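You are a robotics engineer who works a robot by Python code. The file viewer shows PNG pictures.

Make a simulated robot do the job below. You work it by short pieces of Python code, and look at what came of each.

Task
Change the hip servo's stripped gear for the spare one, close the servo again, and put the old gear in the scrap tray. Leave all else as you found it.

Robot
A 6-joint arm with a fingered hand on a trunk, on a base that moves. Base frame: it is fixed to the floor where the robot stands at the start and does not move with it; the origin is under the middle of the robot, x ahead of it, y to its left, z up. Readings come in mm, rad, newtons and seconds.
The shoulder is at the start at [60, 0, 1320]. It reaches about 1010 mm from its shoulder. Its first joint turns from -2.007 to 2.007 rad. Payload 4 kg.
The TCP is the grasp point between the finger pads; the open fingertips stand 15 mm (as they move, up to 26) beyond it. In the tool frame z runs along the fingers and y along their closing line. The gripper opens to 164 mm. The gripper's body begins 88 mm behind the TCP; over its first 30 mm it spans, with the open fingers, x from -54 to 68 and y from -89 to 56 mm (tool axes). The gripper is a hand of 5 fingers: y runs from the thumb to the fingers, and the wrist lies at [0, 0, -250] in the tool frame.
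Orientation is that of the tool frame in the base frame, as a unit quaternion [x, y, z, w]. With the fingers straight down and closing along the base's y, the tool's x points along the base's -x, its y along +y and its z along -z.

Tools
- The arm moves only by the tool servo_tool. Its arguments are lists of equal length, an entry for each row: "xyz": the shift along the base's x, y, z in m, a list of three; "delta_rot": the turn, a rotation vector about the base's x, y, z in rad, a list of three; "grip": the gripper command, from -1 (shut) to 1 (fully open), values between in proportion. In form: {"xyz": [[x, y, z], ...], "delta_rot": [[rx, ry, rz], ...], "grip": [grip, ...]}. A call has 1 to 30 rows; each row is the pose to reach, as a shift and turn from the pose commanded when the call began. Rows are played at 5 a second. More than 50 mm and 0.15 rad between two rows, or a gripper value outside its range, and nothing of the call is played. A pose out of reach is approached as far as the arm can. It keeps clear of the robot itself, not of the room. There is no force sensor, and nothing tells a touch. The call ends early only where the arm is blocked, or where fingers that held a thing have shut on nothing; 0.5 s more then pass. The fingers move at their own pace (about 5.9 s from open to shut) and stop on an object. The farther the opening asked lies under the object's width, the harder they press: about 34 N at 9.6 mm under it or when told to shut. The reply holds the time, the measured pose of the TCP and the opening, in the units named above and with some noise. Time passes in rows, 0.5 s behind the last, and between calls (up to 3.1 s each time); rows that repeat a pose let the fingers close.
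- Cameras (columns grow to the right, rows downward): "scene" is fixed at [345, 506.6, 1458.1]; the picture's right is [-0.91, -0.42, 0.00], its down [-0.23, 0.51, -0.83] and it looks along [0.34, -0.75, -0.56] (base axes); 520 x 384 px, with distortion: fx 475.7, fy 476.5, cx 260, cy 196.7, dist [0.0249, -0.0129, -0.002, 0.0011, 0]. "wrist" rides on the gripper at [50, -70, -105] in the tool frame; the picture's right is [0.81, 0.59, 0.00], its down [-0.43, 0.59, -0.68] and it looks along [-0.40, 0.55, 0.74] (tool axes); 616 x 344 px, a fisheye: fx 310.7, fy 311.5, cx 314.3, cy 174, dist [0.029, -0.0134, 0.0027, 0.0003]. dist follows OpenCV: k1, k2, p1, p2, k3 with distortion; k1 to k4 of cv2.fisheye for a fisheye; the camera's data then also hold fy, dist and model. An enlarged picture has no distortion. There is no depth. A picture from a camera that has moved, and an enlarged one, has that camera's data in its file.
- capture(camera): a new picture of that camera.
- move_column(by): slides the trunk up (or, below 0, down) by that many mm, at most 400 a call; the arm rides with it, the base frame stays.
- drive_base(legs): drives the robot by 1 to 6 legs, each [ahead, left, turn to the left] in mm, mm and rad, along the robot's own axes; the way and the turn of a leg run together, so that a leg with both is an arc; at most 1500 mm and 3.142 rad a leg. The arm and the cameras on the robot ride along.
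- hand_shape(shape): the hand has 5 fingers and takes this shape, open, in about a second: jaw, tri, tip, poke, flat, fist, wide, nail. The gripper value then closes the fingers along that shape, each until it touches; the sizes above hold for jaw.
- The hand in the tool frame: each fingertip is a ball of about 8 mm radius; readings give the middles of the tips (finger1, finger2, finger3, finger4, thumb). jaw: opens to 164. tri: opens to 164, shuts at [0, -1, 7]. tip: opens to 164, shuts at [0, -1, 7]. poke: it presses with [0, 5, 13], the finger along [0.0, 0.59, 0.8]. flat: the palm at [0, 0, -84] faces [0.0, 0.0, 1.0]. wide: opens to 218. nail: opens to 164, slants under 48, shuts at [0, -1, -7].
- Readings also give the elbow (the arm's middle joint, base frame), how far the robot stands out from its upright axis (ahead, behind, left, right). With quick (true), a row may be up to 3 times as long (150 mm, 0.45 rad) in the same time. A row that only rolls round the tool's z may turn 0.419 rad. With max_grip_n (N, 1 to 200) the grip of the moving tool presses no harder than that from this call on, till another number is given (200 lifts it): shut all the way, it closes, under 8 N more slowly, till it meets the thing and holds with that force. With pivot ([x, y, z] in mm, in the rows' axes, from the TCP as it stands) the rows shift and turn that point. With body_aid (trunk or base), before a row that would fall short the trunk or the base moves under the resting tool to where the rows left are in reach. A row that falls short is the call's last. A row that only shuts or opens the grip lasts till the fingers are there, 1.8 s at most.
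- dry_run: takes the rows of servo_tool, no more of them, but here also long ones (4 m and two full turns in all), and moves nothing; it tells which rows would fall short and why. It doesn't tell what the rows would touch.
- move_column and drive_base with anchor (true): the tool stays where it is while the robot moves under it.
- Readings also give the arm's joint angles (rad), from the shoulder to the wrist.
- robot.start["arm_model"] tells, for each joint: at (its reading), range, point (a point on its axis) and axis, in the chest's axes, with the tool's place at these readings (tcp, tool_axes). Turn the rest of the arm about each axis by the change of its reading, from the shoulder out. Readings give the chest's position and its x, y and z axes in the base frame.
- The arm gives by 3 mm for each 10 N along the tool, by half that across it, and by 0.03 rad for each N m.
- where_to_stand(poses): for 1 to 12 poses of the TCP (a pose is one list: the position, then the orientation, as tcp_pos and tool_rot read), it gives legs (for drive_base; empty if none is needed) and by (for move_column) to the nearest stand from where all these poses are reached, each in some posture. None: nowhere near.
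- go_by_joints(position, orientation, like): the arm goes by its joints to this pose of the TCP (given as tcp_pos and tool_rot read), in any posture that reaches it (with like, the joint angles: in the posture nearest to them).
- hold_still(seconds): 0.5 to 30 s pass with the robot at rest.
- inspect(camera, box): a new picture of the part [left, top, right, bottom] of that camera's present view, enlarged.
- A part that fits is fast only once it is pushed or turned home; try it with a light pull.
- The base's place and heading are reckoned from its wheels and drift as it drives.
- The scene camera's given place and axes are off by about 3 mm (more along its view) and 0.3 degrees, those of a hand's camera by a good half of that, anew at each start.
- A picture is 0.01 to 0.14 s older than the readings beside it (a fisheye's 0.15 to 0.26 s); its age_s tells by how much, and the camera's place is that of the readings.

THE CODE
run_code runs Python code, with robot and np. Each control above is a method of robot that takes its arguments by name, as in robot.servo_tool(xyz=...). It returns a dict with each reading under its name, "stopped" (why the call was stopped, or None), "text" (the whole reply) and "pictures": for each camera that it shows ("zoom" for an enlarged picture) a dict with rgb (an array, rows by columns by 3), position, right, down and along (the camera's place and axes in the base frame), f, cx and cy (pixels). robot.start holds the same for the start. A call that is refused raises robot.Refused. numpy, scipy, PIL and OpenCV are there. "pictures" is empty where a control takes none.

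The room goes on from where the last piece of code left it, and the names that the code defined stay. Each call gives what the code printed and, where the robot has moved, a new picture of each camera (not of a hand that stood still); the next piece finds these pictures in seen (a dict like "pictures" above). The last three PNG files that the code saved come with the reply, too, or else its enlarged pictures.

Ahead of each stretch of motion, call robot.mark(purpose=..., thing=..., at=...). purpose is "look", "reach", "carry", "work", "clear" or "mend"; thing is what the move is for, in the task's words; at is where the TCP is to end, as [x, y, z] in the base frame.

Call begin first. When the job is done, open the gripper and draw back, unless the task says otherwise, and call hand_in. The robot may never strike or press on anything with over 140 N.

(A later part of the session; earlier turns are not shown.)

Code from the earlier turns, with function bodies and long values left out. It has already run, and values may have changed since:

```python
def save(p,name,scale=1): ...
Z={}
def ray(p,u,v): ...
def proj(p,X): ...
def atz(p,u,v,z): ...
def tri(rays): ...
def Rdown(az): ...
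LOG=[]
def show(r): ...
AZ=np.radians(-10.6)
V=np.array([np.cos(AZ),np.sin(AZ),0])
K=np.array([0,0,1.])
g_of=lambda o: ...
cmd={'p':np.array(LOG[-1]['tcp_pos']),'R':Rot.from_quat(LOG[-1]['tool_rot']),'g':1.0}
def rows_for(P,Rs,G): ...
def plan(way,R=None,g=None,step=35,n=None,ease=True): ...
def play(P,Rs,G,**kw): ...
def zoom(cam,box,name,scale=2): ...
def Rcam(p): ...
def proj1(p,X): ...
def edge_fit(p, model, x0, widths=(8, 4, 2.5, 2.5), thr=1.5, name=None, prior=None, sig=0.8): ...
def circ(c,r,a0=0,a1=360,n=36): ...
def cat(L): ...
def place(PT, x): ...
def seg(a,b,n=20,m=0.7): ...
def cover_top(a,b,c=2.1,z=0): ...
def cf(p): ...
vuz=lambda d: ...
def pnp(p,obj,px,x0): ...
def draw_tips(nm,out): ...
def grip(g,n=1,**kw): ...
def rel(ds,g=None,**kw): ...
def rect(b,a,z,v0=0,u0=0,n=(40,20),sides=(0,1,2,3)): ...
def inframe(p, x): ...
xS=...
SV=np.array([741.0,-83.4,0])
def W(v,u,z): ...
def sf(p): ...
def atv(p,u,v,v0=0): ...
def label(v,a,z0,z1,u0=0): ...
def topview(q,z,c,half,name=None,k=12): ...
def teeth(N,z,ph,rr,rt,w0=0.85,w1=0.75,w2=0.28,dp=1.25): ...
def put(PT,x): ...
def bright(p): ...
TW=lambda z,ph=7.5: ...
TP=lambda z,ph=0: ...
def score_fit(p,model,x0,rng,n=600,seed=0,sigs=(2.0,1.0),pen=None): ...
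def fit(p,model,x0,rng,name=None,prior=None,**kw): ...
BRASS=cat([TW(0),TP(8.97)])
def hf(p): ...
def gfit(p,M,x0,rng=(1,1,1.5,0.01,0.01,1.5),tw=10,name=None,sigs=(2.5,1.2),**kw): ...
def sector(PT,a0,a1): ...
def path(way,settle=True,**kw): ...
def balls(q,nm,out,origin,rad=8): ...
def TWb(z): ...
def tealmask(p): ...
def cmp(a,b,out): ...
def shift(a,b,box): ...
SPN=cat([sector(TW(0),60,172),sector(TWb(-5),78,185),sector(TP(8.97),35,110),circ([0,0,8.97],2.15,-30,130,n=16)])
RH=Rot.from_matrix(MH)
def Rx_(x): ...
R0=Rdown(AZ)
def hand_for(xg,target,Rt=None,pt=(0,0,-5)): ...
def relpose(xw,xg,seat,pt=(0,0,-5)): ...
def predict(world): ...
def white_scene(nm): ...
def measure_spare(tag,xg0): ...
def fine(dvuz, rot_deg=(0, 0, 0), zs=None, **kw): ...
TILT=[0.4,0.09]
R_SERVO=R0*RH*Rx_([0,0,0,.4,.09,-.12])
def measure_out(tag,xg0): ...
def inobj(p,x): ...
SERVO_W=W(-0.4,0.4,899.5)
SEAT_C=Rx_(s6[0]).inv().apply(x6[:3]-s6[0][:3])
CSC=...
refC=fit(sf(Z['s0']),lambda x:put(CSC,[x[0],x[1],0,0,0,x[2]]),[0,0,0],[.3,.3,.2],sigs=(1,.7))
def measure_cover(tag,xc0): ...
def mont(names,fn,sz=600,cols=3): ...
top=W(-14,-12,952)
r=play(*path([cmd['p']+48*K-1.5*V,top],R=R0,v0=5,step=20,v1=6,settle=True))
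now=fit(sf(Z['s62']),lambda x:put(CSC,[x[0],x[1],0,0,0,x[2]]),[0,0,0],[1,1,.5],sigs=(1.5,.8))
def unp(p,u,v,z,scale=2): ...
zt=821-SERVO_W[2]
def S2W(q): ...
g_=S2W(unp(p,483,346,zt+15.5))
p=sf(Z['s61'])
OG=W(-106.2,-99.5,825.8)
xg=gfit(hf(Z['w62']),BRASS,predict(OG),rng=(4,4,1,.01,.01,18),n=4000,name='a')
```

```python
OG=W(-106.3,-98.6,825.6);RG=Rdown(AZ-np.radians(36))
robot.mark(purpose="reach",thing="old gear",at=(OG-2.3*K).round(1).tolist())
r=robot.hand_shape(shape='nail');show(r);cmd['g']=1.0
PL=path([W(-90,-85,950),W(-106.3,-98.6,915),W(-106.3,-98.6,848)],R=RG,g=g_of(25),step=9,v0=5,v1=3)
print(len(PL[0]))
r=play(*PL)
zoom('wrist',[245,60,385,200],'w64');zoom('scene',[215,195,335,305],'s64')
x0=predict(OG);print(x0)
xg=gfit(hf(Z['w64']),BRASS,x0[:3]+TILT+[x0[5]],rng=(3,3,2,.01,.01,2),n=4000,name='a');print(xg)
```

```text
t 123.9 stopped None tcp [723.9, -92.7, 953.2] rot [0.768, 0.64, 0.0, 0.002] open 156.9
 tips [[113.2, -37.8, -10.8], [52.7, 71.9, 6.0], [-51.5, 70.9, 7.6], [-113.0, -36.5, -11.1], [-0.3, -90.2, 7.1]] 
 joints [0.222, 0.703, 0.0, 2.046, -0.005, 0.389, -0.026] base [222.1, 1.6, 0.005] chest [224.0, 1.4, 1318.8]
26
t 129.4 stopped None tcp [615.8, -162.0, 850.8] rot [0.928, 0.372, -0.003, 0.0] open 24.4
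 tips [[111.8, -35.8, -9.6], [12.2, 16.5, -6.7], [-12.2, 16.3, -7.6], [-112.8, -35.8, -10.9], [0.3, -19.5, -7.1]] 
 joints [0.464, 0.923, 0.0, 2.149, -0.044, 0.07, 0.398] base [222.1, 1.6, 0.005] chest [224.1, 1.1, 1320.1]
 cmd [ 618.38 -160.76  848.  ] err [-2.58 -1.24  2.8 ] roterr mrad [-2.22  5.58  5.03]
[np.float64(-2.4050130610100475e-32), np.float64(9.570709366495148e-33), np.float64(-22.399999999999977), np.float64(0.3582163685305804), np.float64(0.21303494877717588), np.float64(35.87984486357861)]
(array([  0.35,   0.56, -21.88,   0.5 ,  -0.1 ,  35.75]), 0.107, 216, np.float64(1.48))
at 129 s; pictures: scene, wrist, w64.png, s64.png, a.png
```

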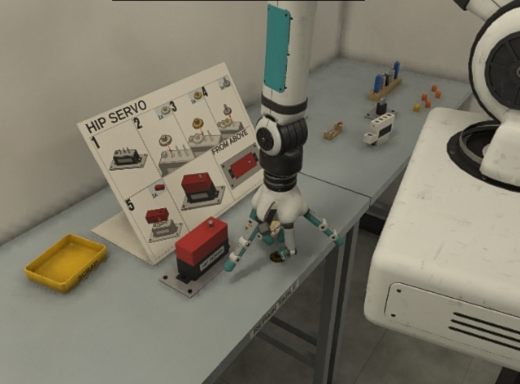

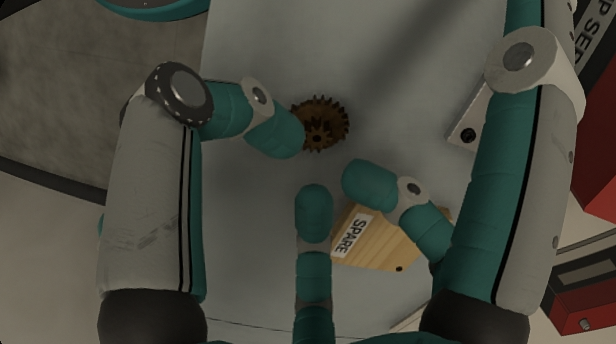

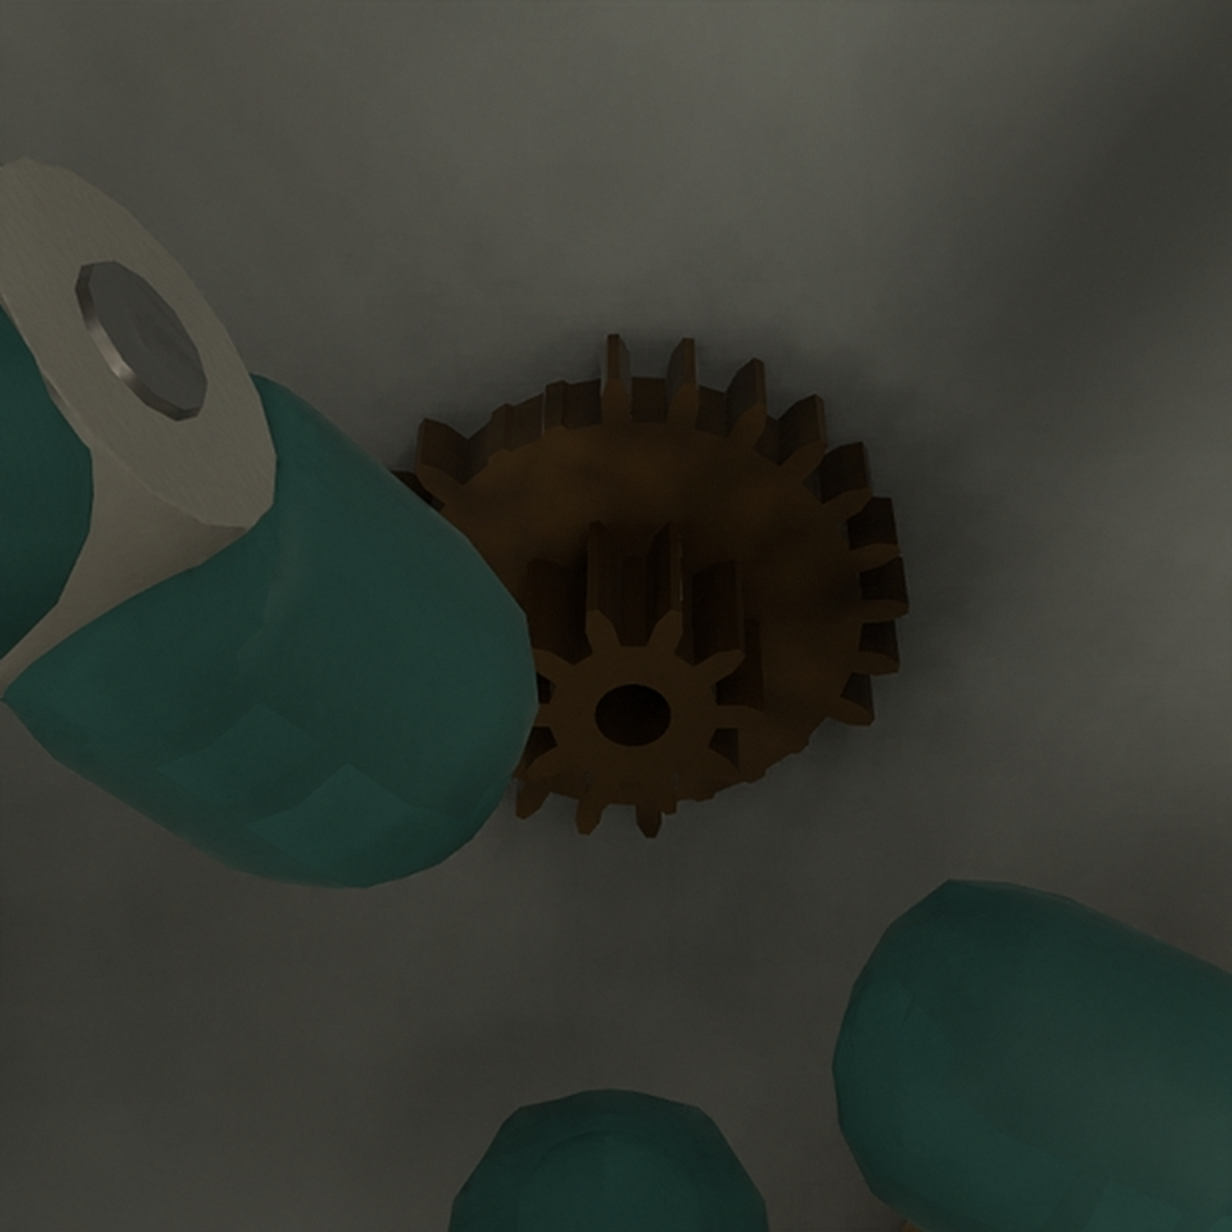

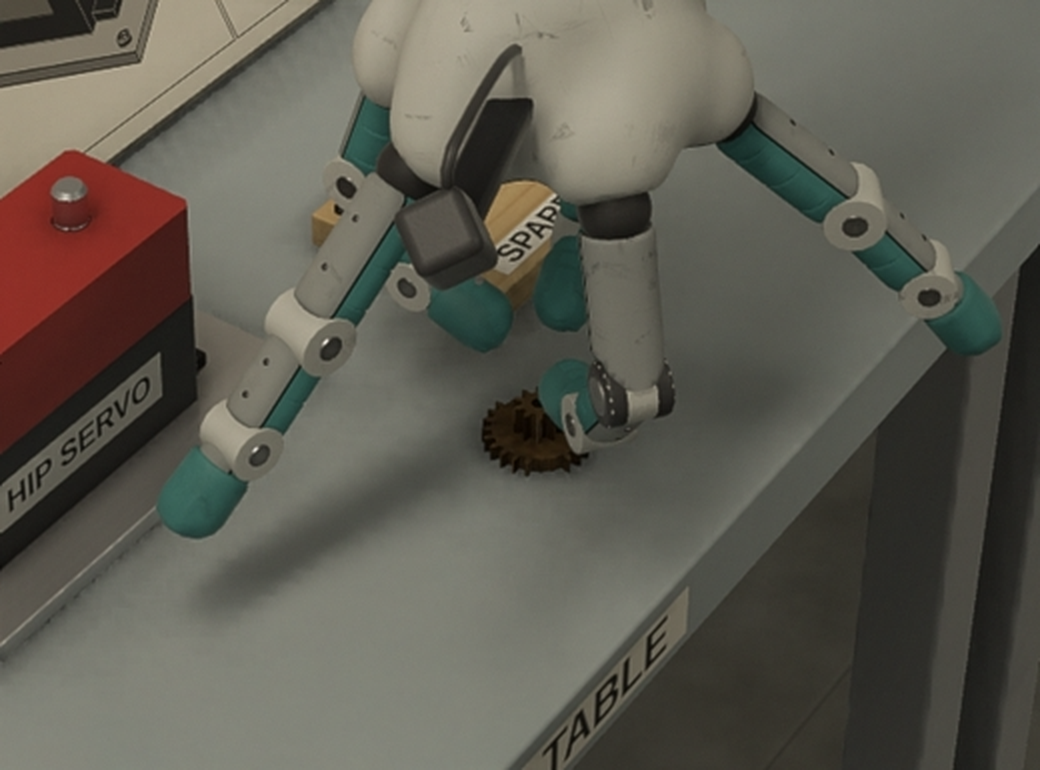

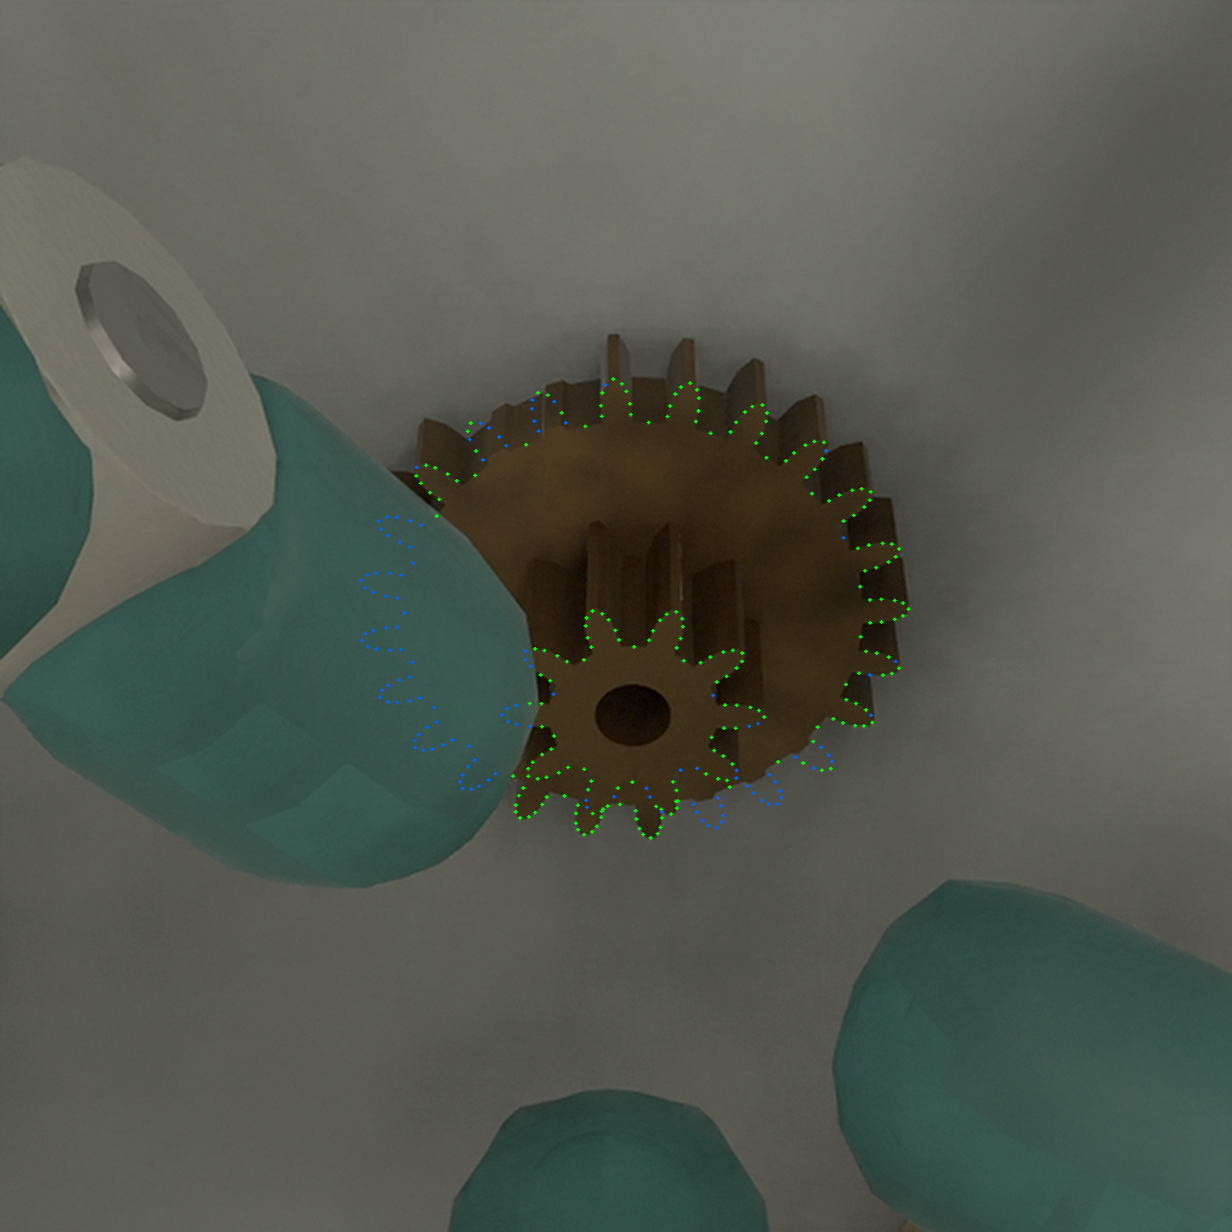

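```python
Rh=cmd['R']*RH
tgt=cmd['p']+Rh.apply([0.8,0.4,0])-23.2*K
r=play(*path([tgt],v0=5,step=10,v1=2))
zoom('wrist',[255,110,375,230],'w65')
xg=gfit(hf(Z['w65']),BRASS,[-0.4,0,1.0]+TILT+[35.8],rng=(2,2,2,.01,.01,2),n=4000,name='a');print(xg)
assert not r['stopped'] and np.hypot(*xg[0][:2])<2 and xg[0][2]>-0.5
r=grip(-1,n=2,max_grip_n=7)
zoom('wrist',[255,110,375,230],'w66');zoom('scene',[215,195,335,305],'s66')
xg=gfit(hf(Z['w66']),BRASS,[-0.4,0,1.0]+TILT+[35.8],rng=(2,2,2,.01,.01,2),n=4000,name='a');print(xg)
```

```text
t 130.7 stopped None tcp [616.2, -163.2, 827.5] rot [0.928, 0.372, -0.002, 0.0] open 24.4
 tips [[111.8, -35.8, -9.6], [12.2, 16.5, -6.7], [-12.2, 16.3, -7.6], [-112.8, -35.8, -10.9], [0.3, -19.5, -7.1]] 
 joints [0.466, 0.991, 0.0, 2.107, -0.063, 0.045, 0.414] base [222.1, 1.6, 0.005] chest [224.1, 1.0, 1320.1]
 cmd [ 619.22 -161.07  824.8 ] err [-3.02 -2.13  2.7 ] roterr mrad [-1.48  3.72  5.03]
(array([-0.83,  0.76,  0.38,  0.53, -0.1 , 35.73]), 0.127, 240, np.float64(1.9))
t 132.4 stopped None tcp [616.1, -162.9, 827.7] rot [0.928, 0.372, -0.002, 0.0] open 9.8
 tips [[99.5, -32.1, 0.2], [8.1, 9.7, -8.0], [-7.7, 10.0, -8.4], [-99.9, -31.8, -1.3], [-0.2, -11.4, -8.8]] 
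 joints [0.466, 0.991, 0.0, 2.108, -0.054, 0.045, 0.405] base [222.1, 1.6, 0.005] chest [224.1, 1.1, 1320.1]
 cmd [ 619.22 -161.07  824.8 ] err [-3.12 -1.83  2.9 ] roterr mrad [-1.48  3.72  5.03]
(array([-0.46, -0.1 ,  0.62,  0.41,  0.01, 36.4 ]), 0.164, 114, np.float64(0.91))
at 132 s; pictures: scene, wrist, w66.png, s66.png, a.png
```

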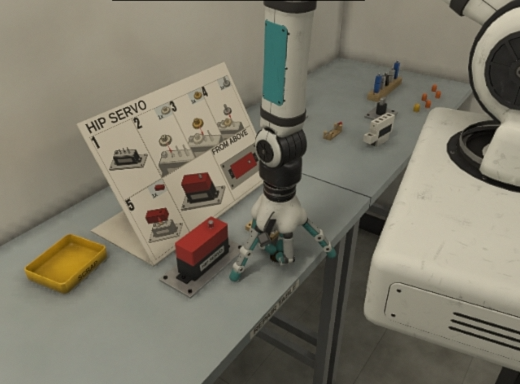

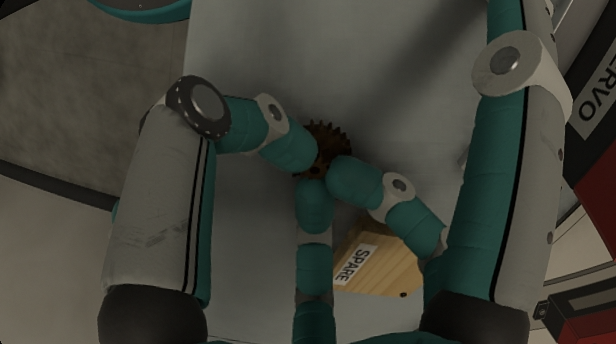

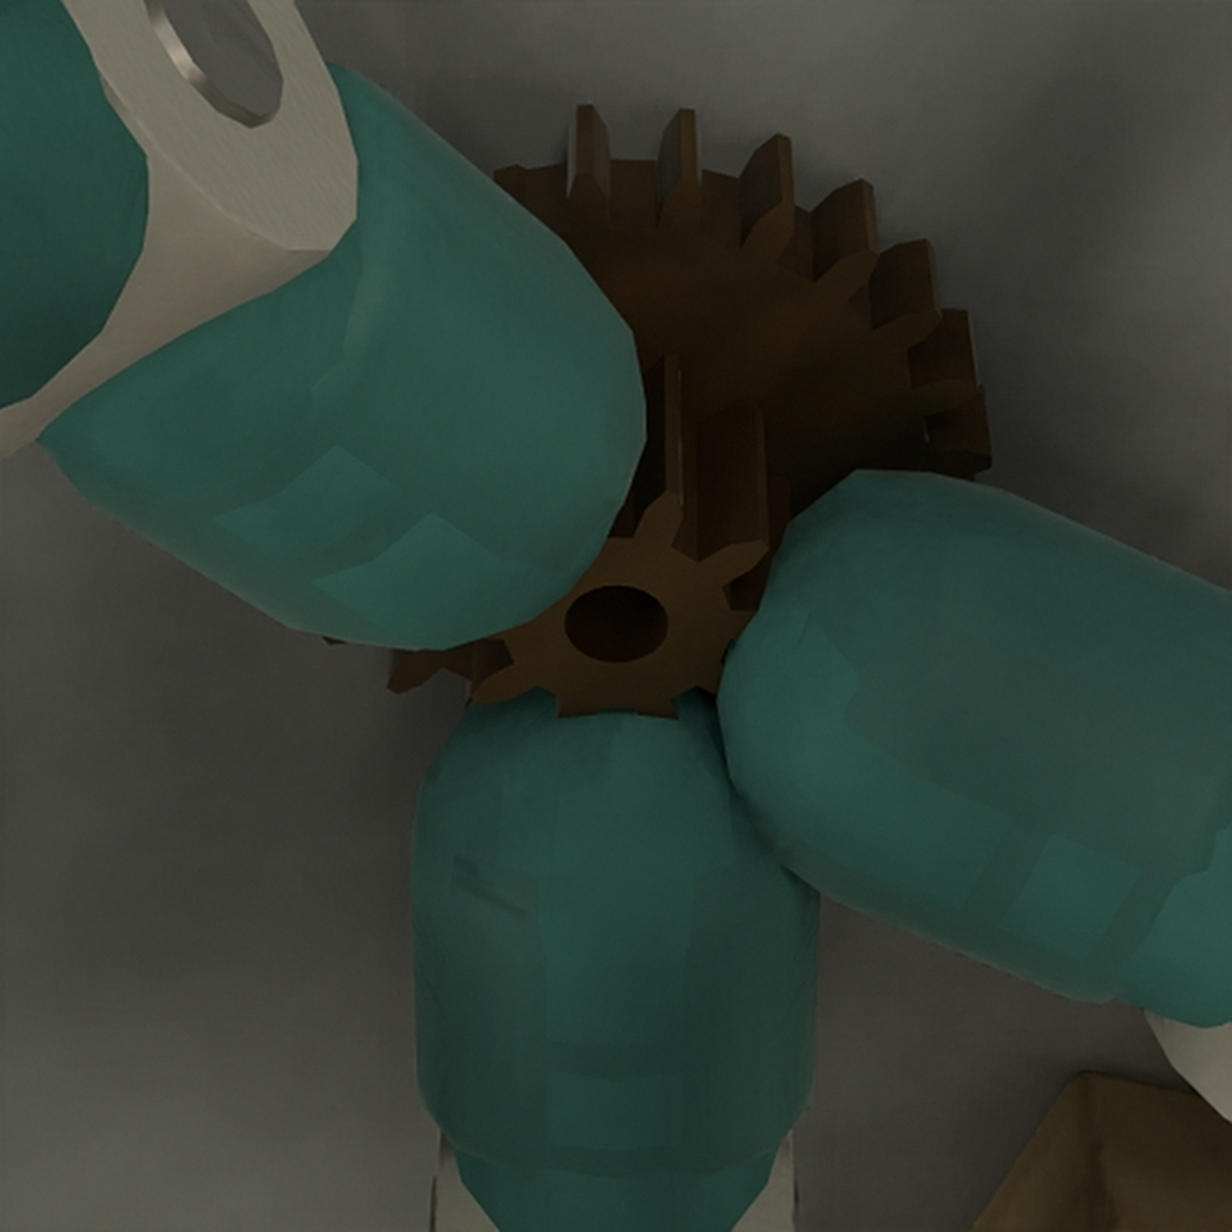

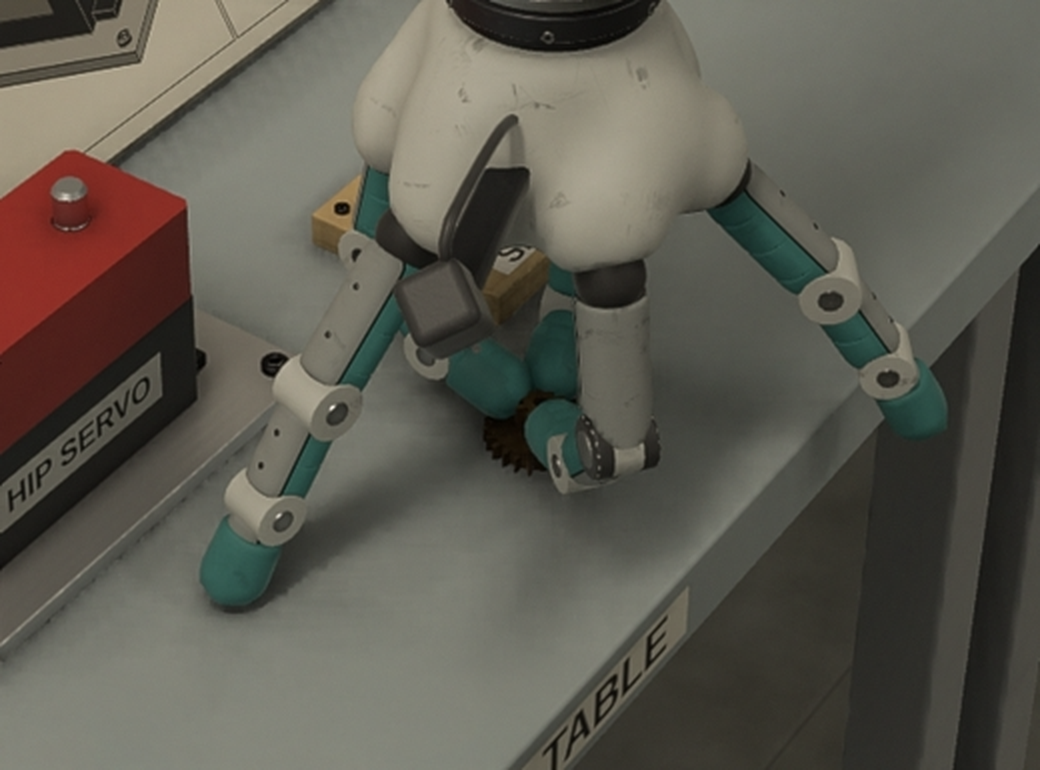

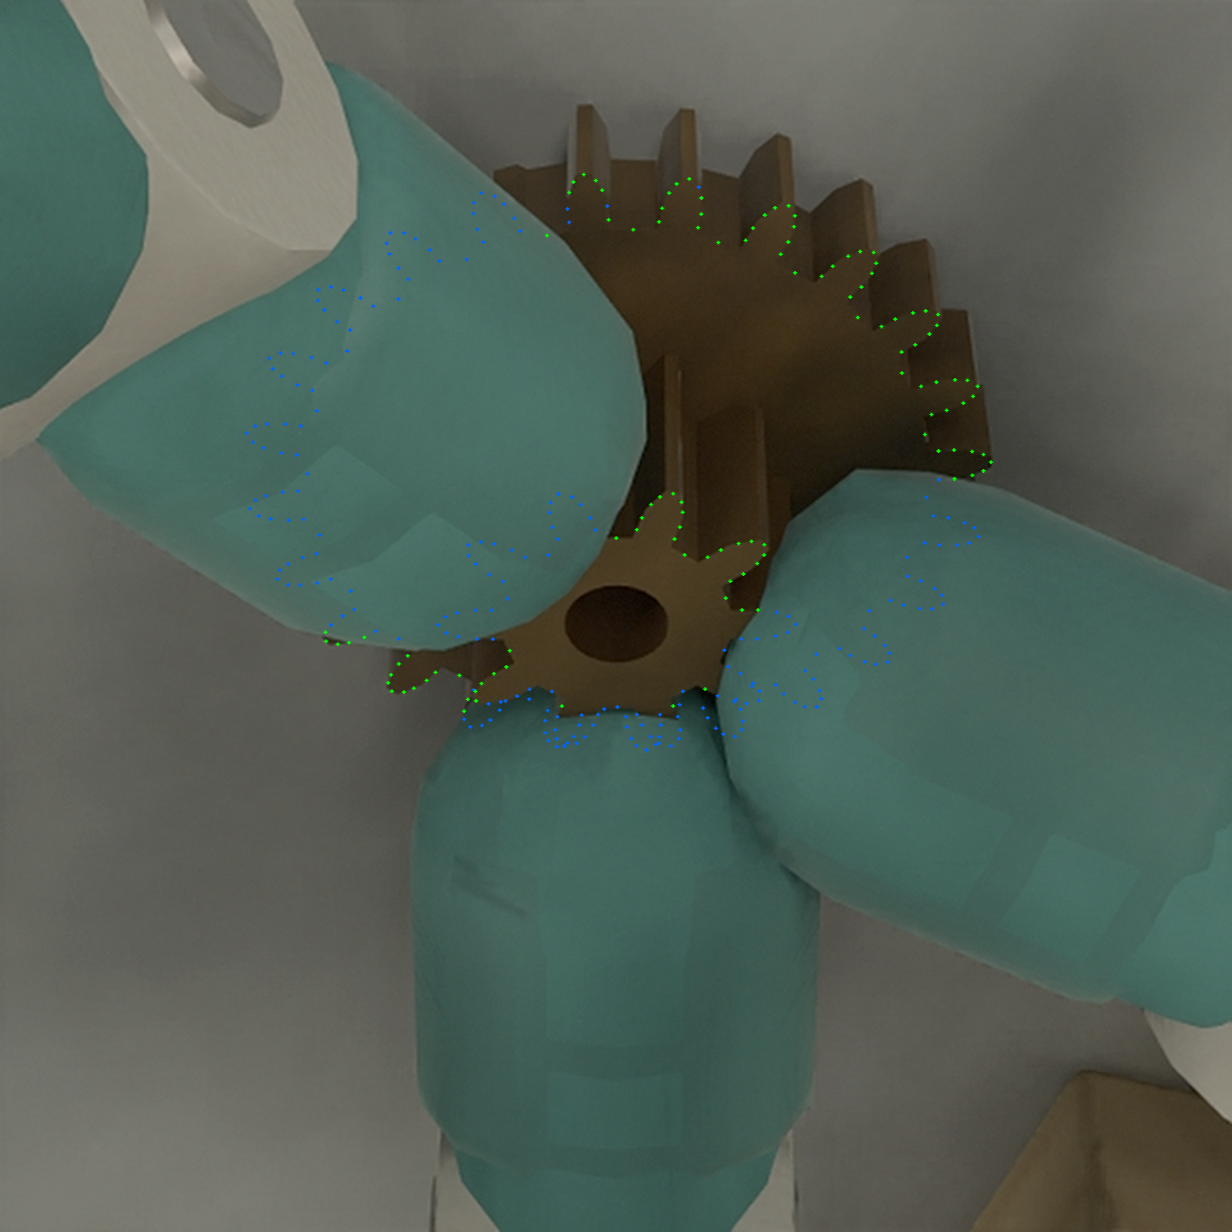

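```python
robot.mark(purpose="carry",thing="old gear",at=[979,32,835])
r=rel([[0,0,z] for z in (2,5,9,13,16,17.6,18)])
zoom('wrist',[255,110,375,230],'w67');zoom('scene',[235,215,315,295],'s67')
xg=gfit(hf(Z['w67']),BRASS,[-0.8,0,-1.0]+TILT+[36.4],rng=(2,2,3,4,4,4),tw=.05,n=12000,name='a');print(xg)
```

```text
t 134.0 stopped None tcp [617.2, -163.3, 845.2] rot [0.928, 0.372, -0.003, 0.0] open 9.1
 tips [[91.4, -29.9, 3.7], [8.1, 9.7, -8.0], [-7.7, 10.0, -8.4], [-91.8, -30.0, 4.1], [-0.2, -12.0, -7.8]] 
 joints [0.466, 0.939, 0.0, 2.138, -0.049, 0.066, 0.401] base [222.0, 1.6, 0.005] chest [224.1, 1.0, 1320.1]
 cmd [ 619.22 -161.07  842.8 ] err [-2.02 -2.23  2.4 ] roterr mrad [-2.22  5.58  5.03]
(array([-2.56,  2.04, -0.29, -0.87, -6.09, 33.93]), 0.531, 85, np.float64(0.68))
at 134 s; pictures: scene, wrist, w67.png, s67.png, a.png
```

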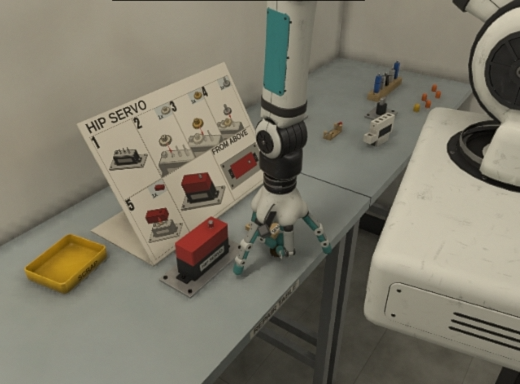

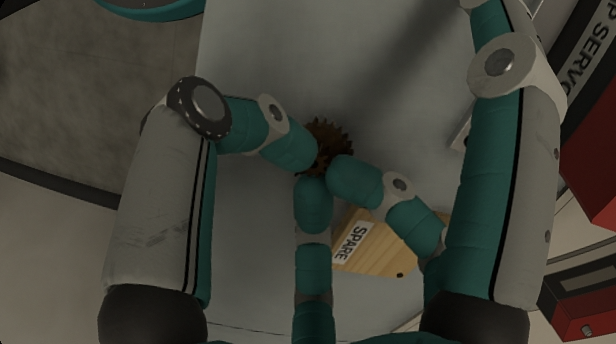

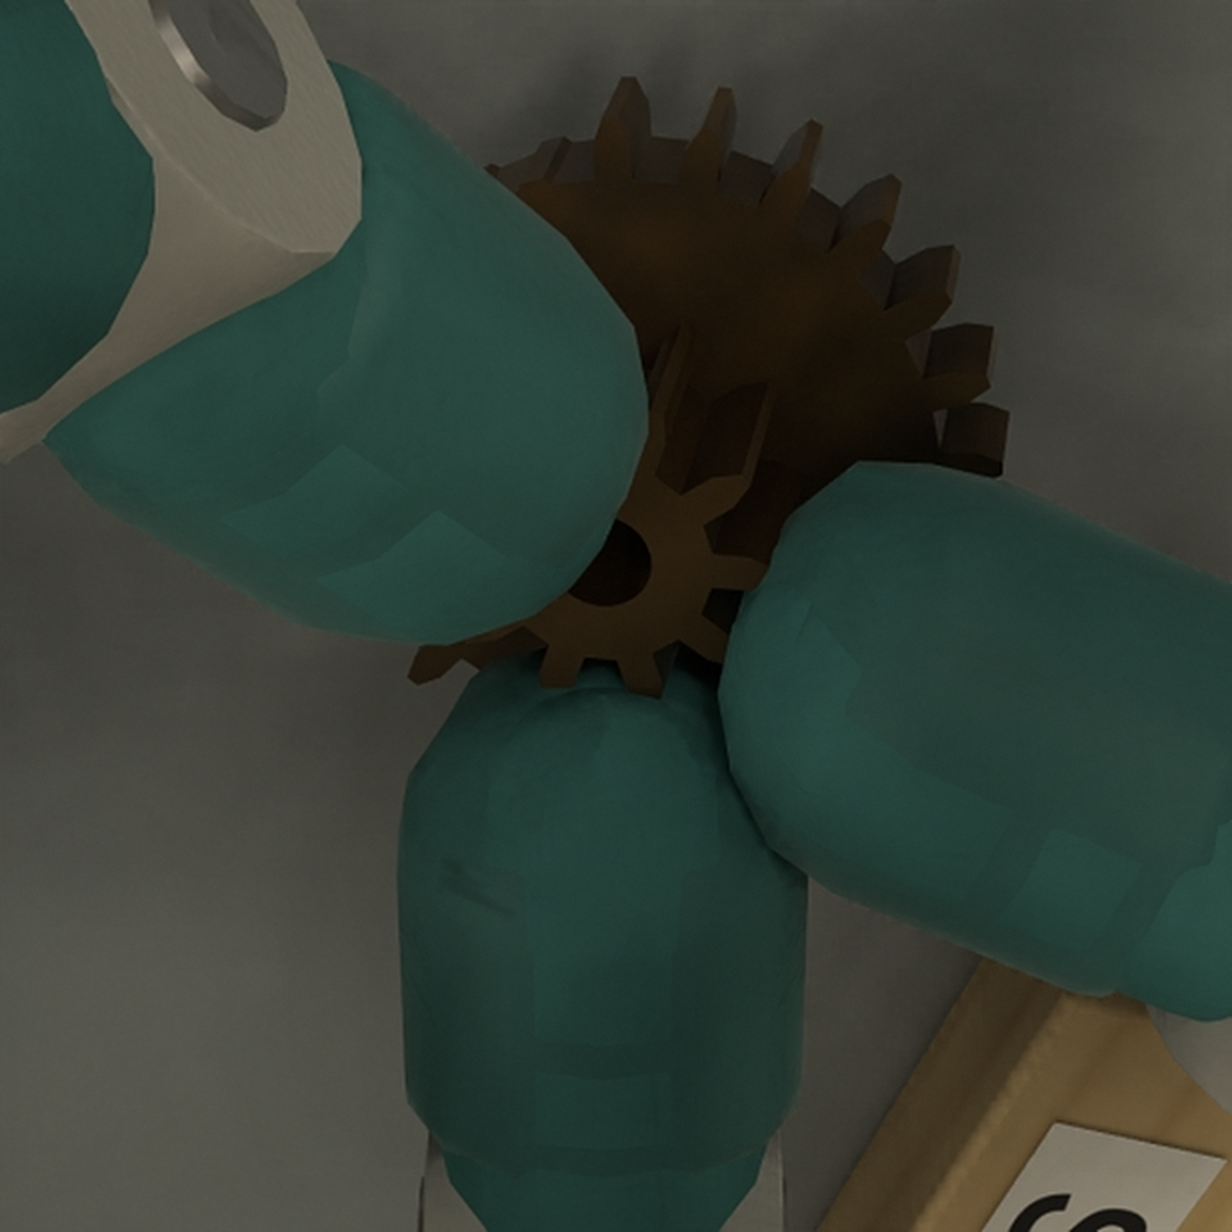

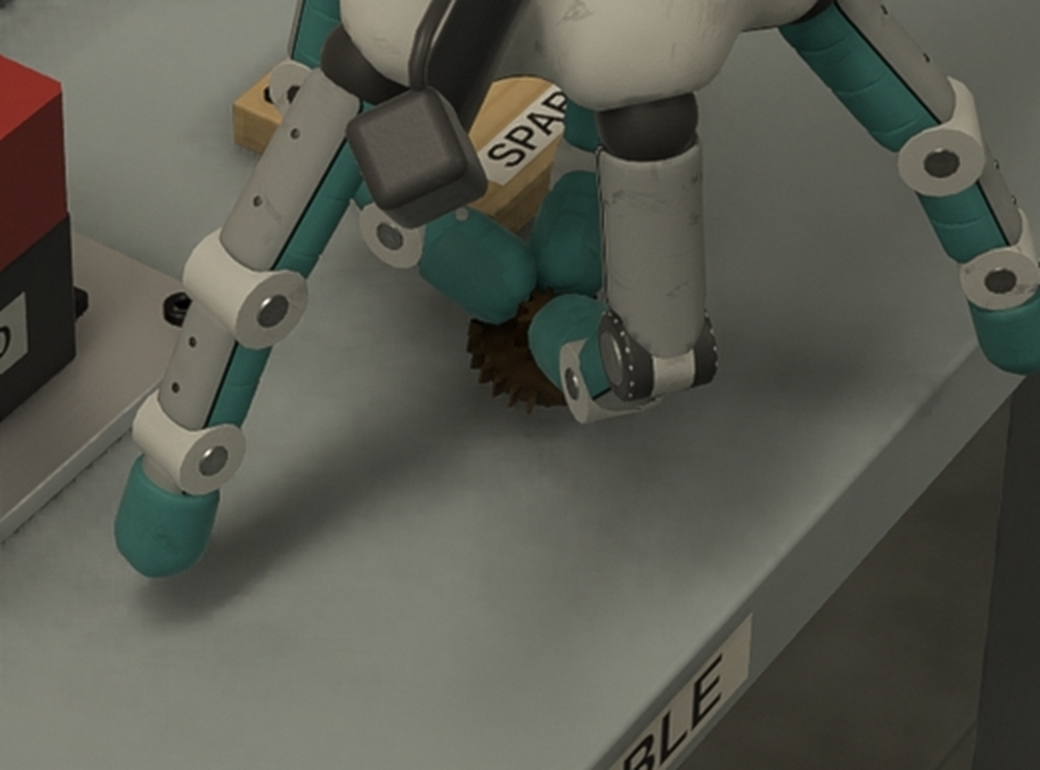

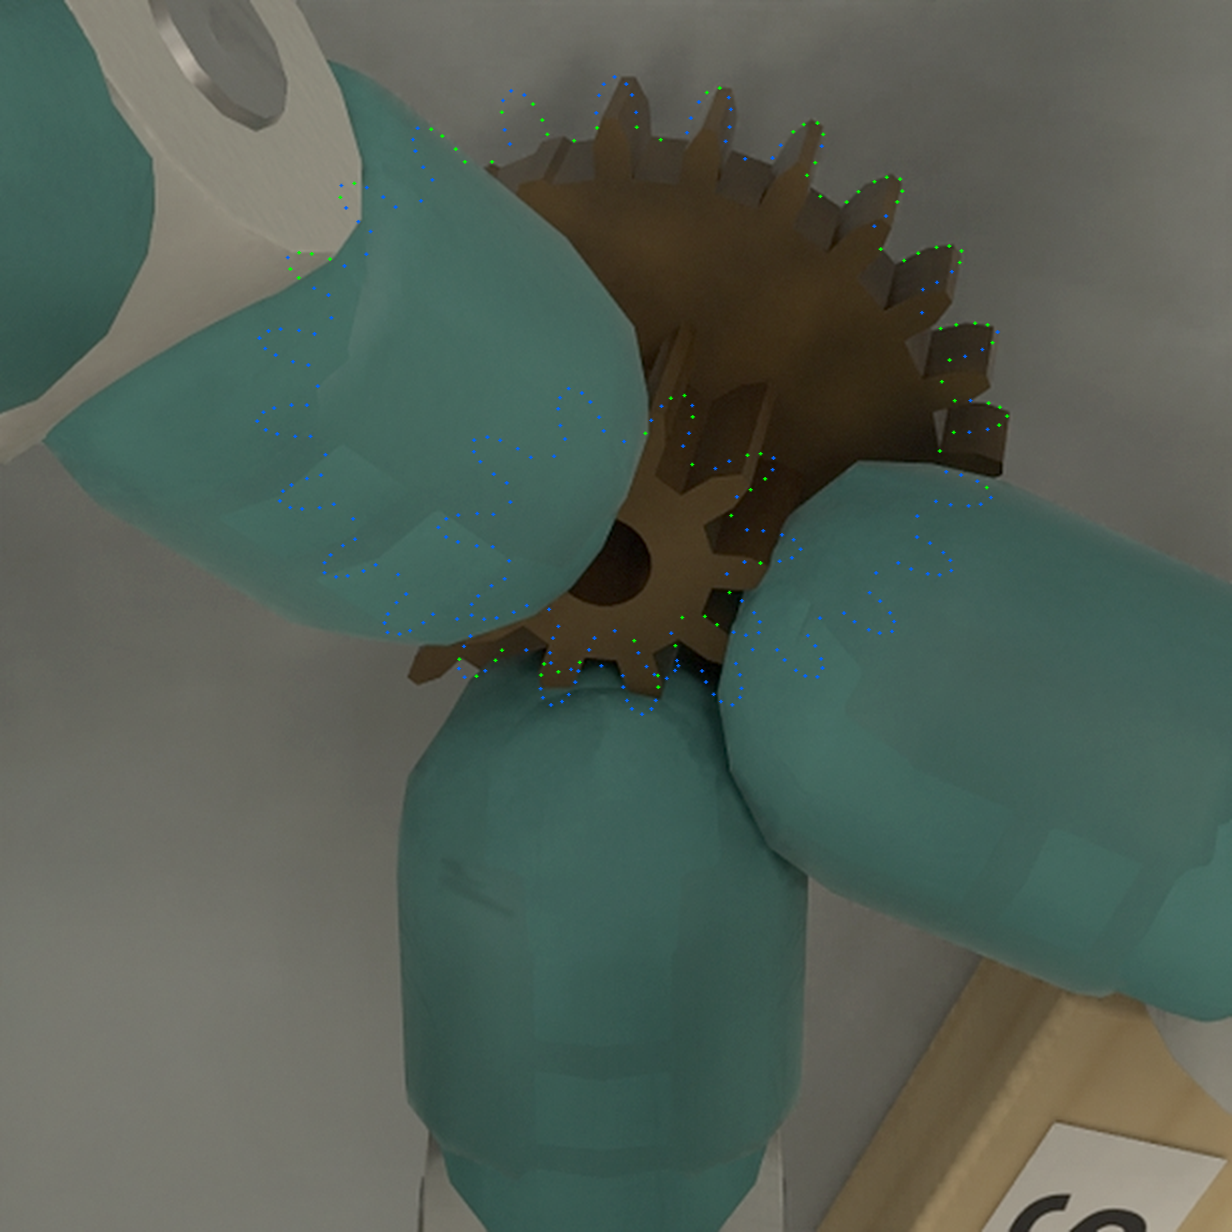

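```python
for n,y0 in (('w36',0),('w38',0),('w67',34)):
    x=gfit(hf(Z[n]),SPN,[0,0.5,-2,4,-6,y0],rng=(2,2,2.5,8,8,5),tw=.02,n=20000,name='a');print(n,x)
xo=x[0]
def handpts(p,R,splay=False,rad=13):
    Rh=R*RH;pts=[]
    for a in (180,36,-36):
        c,s=np.cos(np.radians(a)),np.sin(np.radians(a))
        for r_,z_,q in ((rad,8,8.5),(rad+22,12,10),(rad+34,24,10),(rad+46,38,13),(55,90,14)): pts.append((*Rh.apply([r_*c,r_*s,z_])+p,q))
    for s in (1,-1):
        t=np.array([-37,113*s,11] if splay else [-29,90*s,-5.]);b=np.array([-15,45*s,95.])
        for k in np.linspace(0,1,5): pts.append((*Rh.apply(t+k*(b-t))+p,9 if k==0 else 14))
    pts.append((*Rh.apply([-70,50,110])+p,22));pts.append((*Rh.apply([0,0,130])+p,60));pts.append((*Rh.apply([0,0,250])+p,55))
    return np.array(pts)
def clear(p,R,**kw):
    H=handpts(np.array(p,float),R,**kw);q=np.array([vuz(h[:3]-np.r_[SV[:2],0]) for h in H])
    ds=np.linalg.norm(np.maximum(np.abs(q-[0,0,866])-[21,48,45],0),axis=1)-H[:,3]
    e=np.array([np.sin(np.radians(27)),0,np.cos(np.radians(27))]);w=q-[77,62,821];t=np.clip(w@e,0,305);w=w-np.outer(t,e);w[:,1]=np.maximum(w[:,1],0)
    dc=np.linalg.norm(w,axis=1)-H[:,3]
    a=np.abs(H[:,:2]-[979.3,31.2])-[46,58];dh=np.where((a<0).all(1),-a.max(1),np.linalg.norm(np.maximum(a,0),axis=1));dt=np.hypot(dh,np.maximum(H[:,2]-843.5,0))-H[:,3]-1
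    return np.round([ds.min(),dc.min(),dt.min()],1)
RT=Rdown(np.radians(-68));TR=np.array([979,32,0.])
PL=path([W(-112,-20,872),W(-100,150,874),W(90,166,874),TR+[0,0,872]],R=RT,step=28,v0=5,v1=3,acc=8)
print(len(PL[0]))
for p_,R_ in zip(PL[0],PL[1]): print(p_.round(0),clear(p_,R_))
print('down',clear(TR+[0,0,835],RT),clear(TR+[0,0,835],RT,splay=True,rad=20))
print(robot.dry_run(**rows_for(*PL))['text'])
```

```text
w36 (array([-0.65, -0.09, -3.32,  0.88, -1.93,  0.59]), 0.128, 128, np.float64(2.63))
w38 (array([-0.37, -0.06, -3.49,  1.26, -1.63,  0.21]), 0.119, 132, np.float64(2.96))
w67 (array([  0.87,  -0.14,  -2.17,   0.75, -15.23,  36.51]), 0.173, 87, np.float64(1.48))
27
[ 620. -155.  845.] [ 38.5 125.7 261.3]
[ 621. -144.  849.] [ 30.9 128.2 258.2]
[ 622. -131.  854.] [ 22.3 131.4 254.6]
[ 624. -113.  860.] [ 16.5 135.2 250.8]
[628. -91. 865.] [ 16.9 138.3 246.4]
[633. -66. 869.] [ 16.7 139.9 240.2]
[639. -39. 872.] [ 15.7 140.1 232.8]
[646. -12. 873.] [ 14.2 139.3 224.9]
[653.  14. 873.] [ 21.6 137.7 215.9]
[666.  38. 873.] [ 39.1 134.5 203.1]
[686.  58. 874.] [ 42.1 128.4 185.5]
[711.  69. 874.] [ 34.9 118.1 163.2]
[738.  74. 874.] [ 34.4 105.1 137.9]
[765.  73. 874.] [ 38.3  91.2 111.3]
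[793.  70. 874.] [40.6 79.5 85.1]
[820.  66. 874.] [50.7 61.5 60.8]
[847.  62. 874.] [68.1 44.  41.3]
[875.  58. 874.] [74.4 31.7 32.4]
[901.  52. 873.] [78.9 29.2 26.8]
[923.  46. 873.] [87.2 30.4 22. ]
[942.  42. 873.] [97.2 33.9 18.4]
[957.  38. 872.] [106.7  38.6  16.2]
[968.  35. 872.] [114.6  40.2  18.9]
[975.  33. 872.] [119.7  41.8  22.8]
[979.  32. 872.] [122.3  42.7  25.1]
[979.  32. 872.] [122.5  42.8  25.4]
[979.  32. 872.] [122.5  42.8  25.4]
down [122.5  40.2   5.7] [101.4  40.2   0.2]
every row is in reach
fingertips at the last pose, as now bent (base frame): [[1051.0, 93.0, 870.0], [989.0, 25.0, 882.0], [974.0, 19.0, 882.0], [881.0, 24.0, 870.0], [973.0, 42.0, 881.0]]
at 134 s; pictures: scene, wrist, a.png
```

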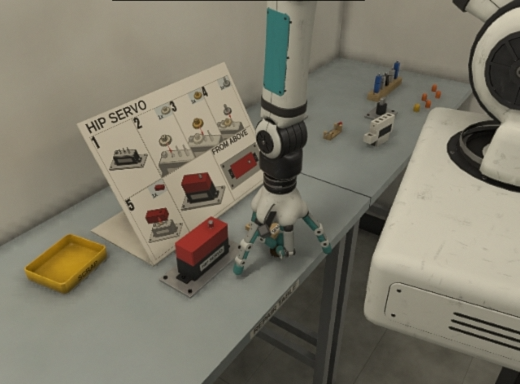

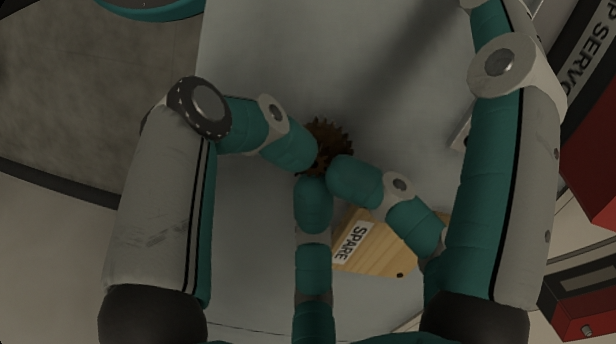

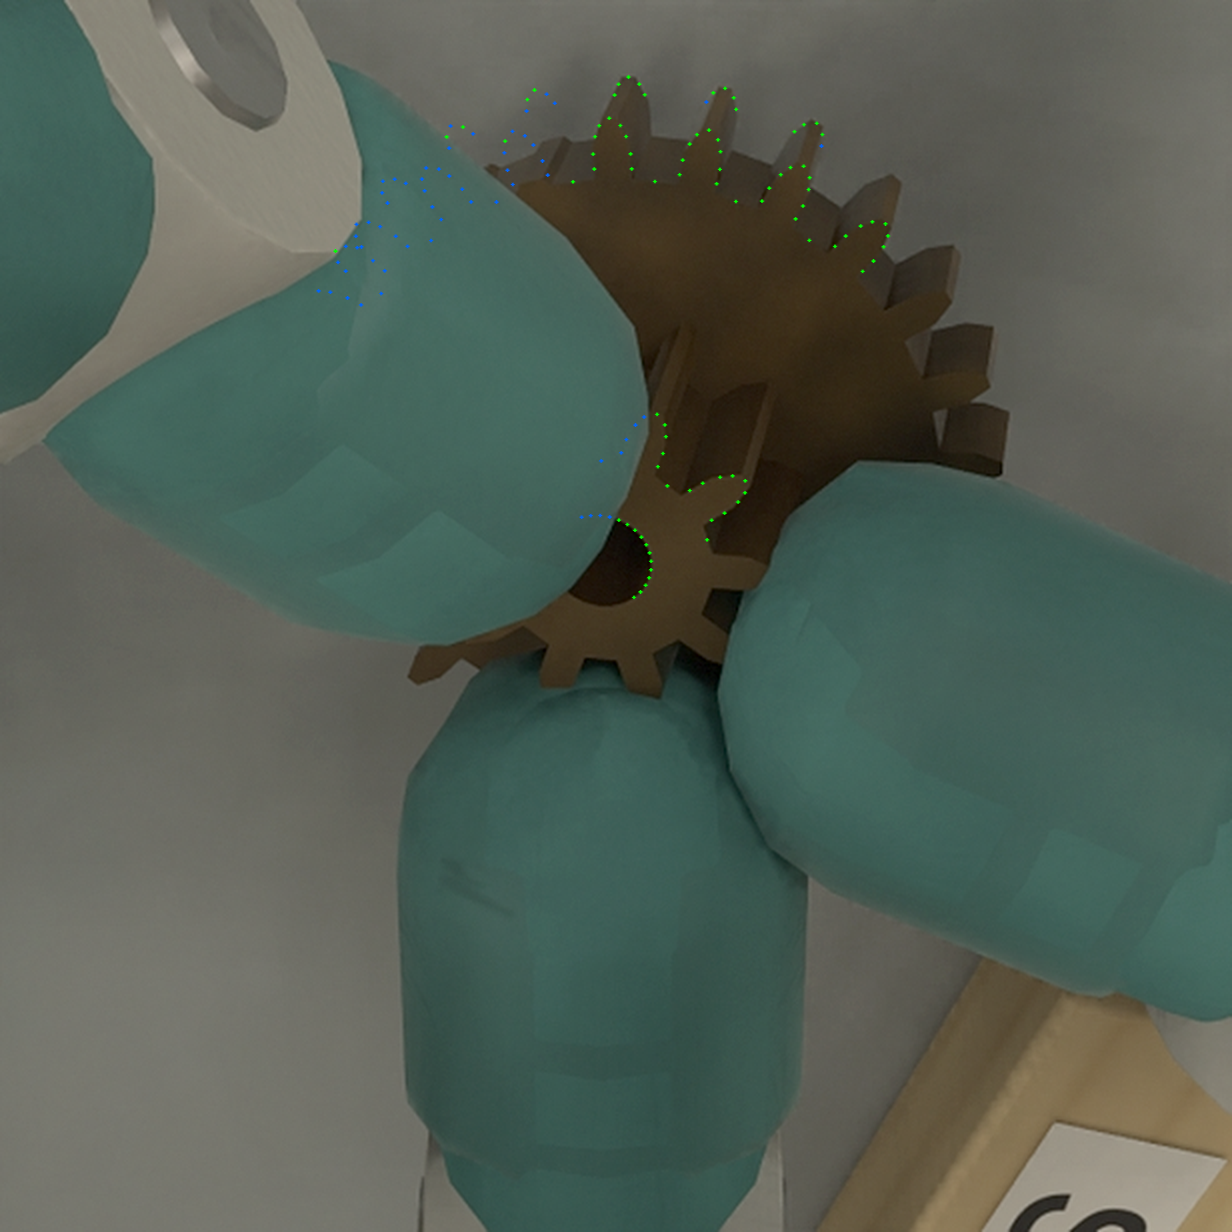

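```python
PL=path([W(-114,-20,847),W(-108,85,847),W(-85,125,847)],R=Rdown(np.radians(-57)),step=26,v0=5,v1=8,acc=8,settle=False)
print(len(PL[0]),np.min([clear(p_,R_) for p_,R_ in zip(PL[0],PL[1])],axis=0))
assert np.min([clear(p_,R_) for p_,R_ in zip(PL[0],PL[1])])>10
r=play(*PL)
zoom('wrist',[255,110,375,230],'w68')
x=gfit(hf(Z['w68']),SPN,list(xo),rng=(1,1,1.5,4,4,3),tw=.02,n=6000,name='a');print(x)
```

```text
13 [ 17.5 119.5 187.1]
t 137.0 stopped None tcp [679.3, 54.4, 848.6] rot [0.958, 0.287, 0.001, 0.001] open 9.2
 tips [[92.9, -30.5, 2.4], [8.1, 9.7, -8.0], [-7.7, 10.0, -8.4], [-93.9, -31.0, 2.7], [-0.2, -12.0, -7.8]] 
 joints [-0.12, 0.942, 0.0, 2.073, 0.002, 0.124, 1.114] base [222.1, 1.6, 0.005] chest [224.6, 1.7, 1319.1]
 cmd [680.44  55.1  847.  ] err [-1.14 -0.7   1.6 ] roterr mrad [-1.35 -2.49  6.19]
(array([  0.76,   0.12,  -2.11,   1.93, -14.4 ,  36.37]), 0.139, 87, np.float64(1.43))
at 137 s; pictures: scene, wrist, w68.png, a.png
```

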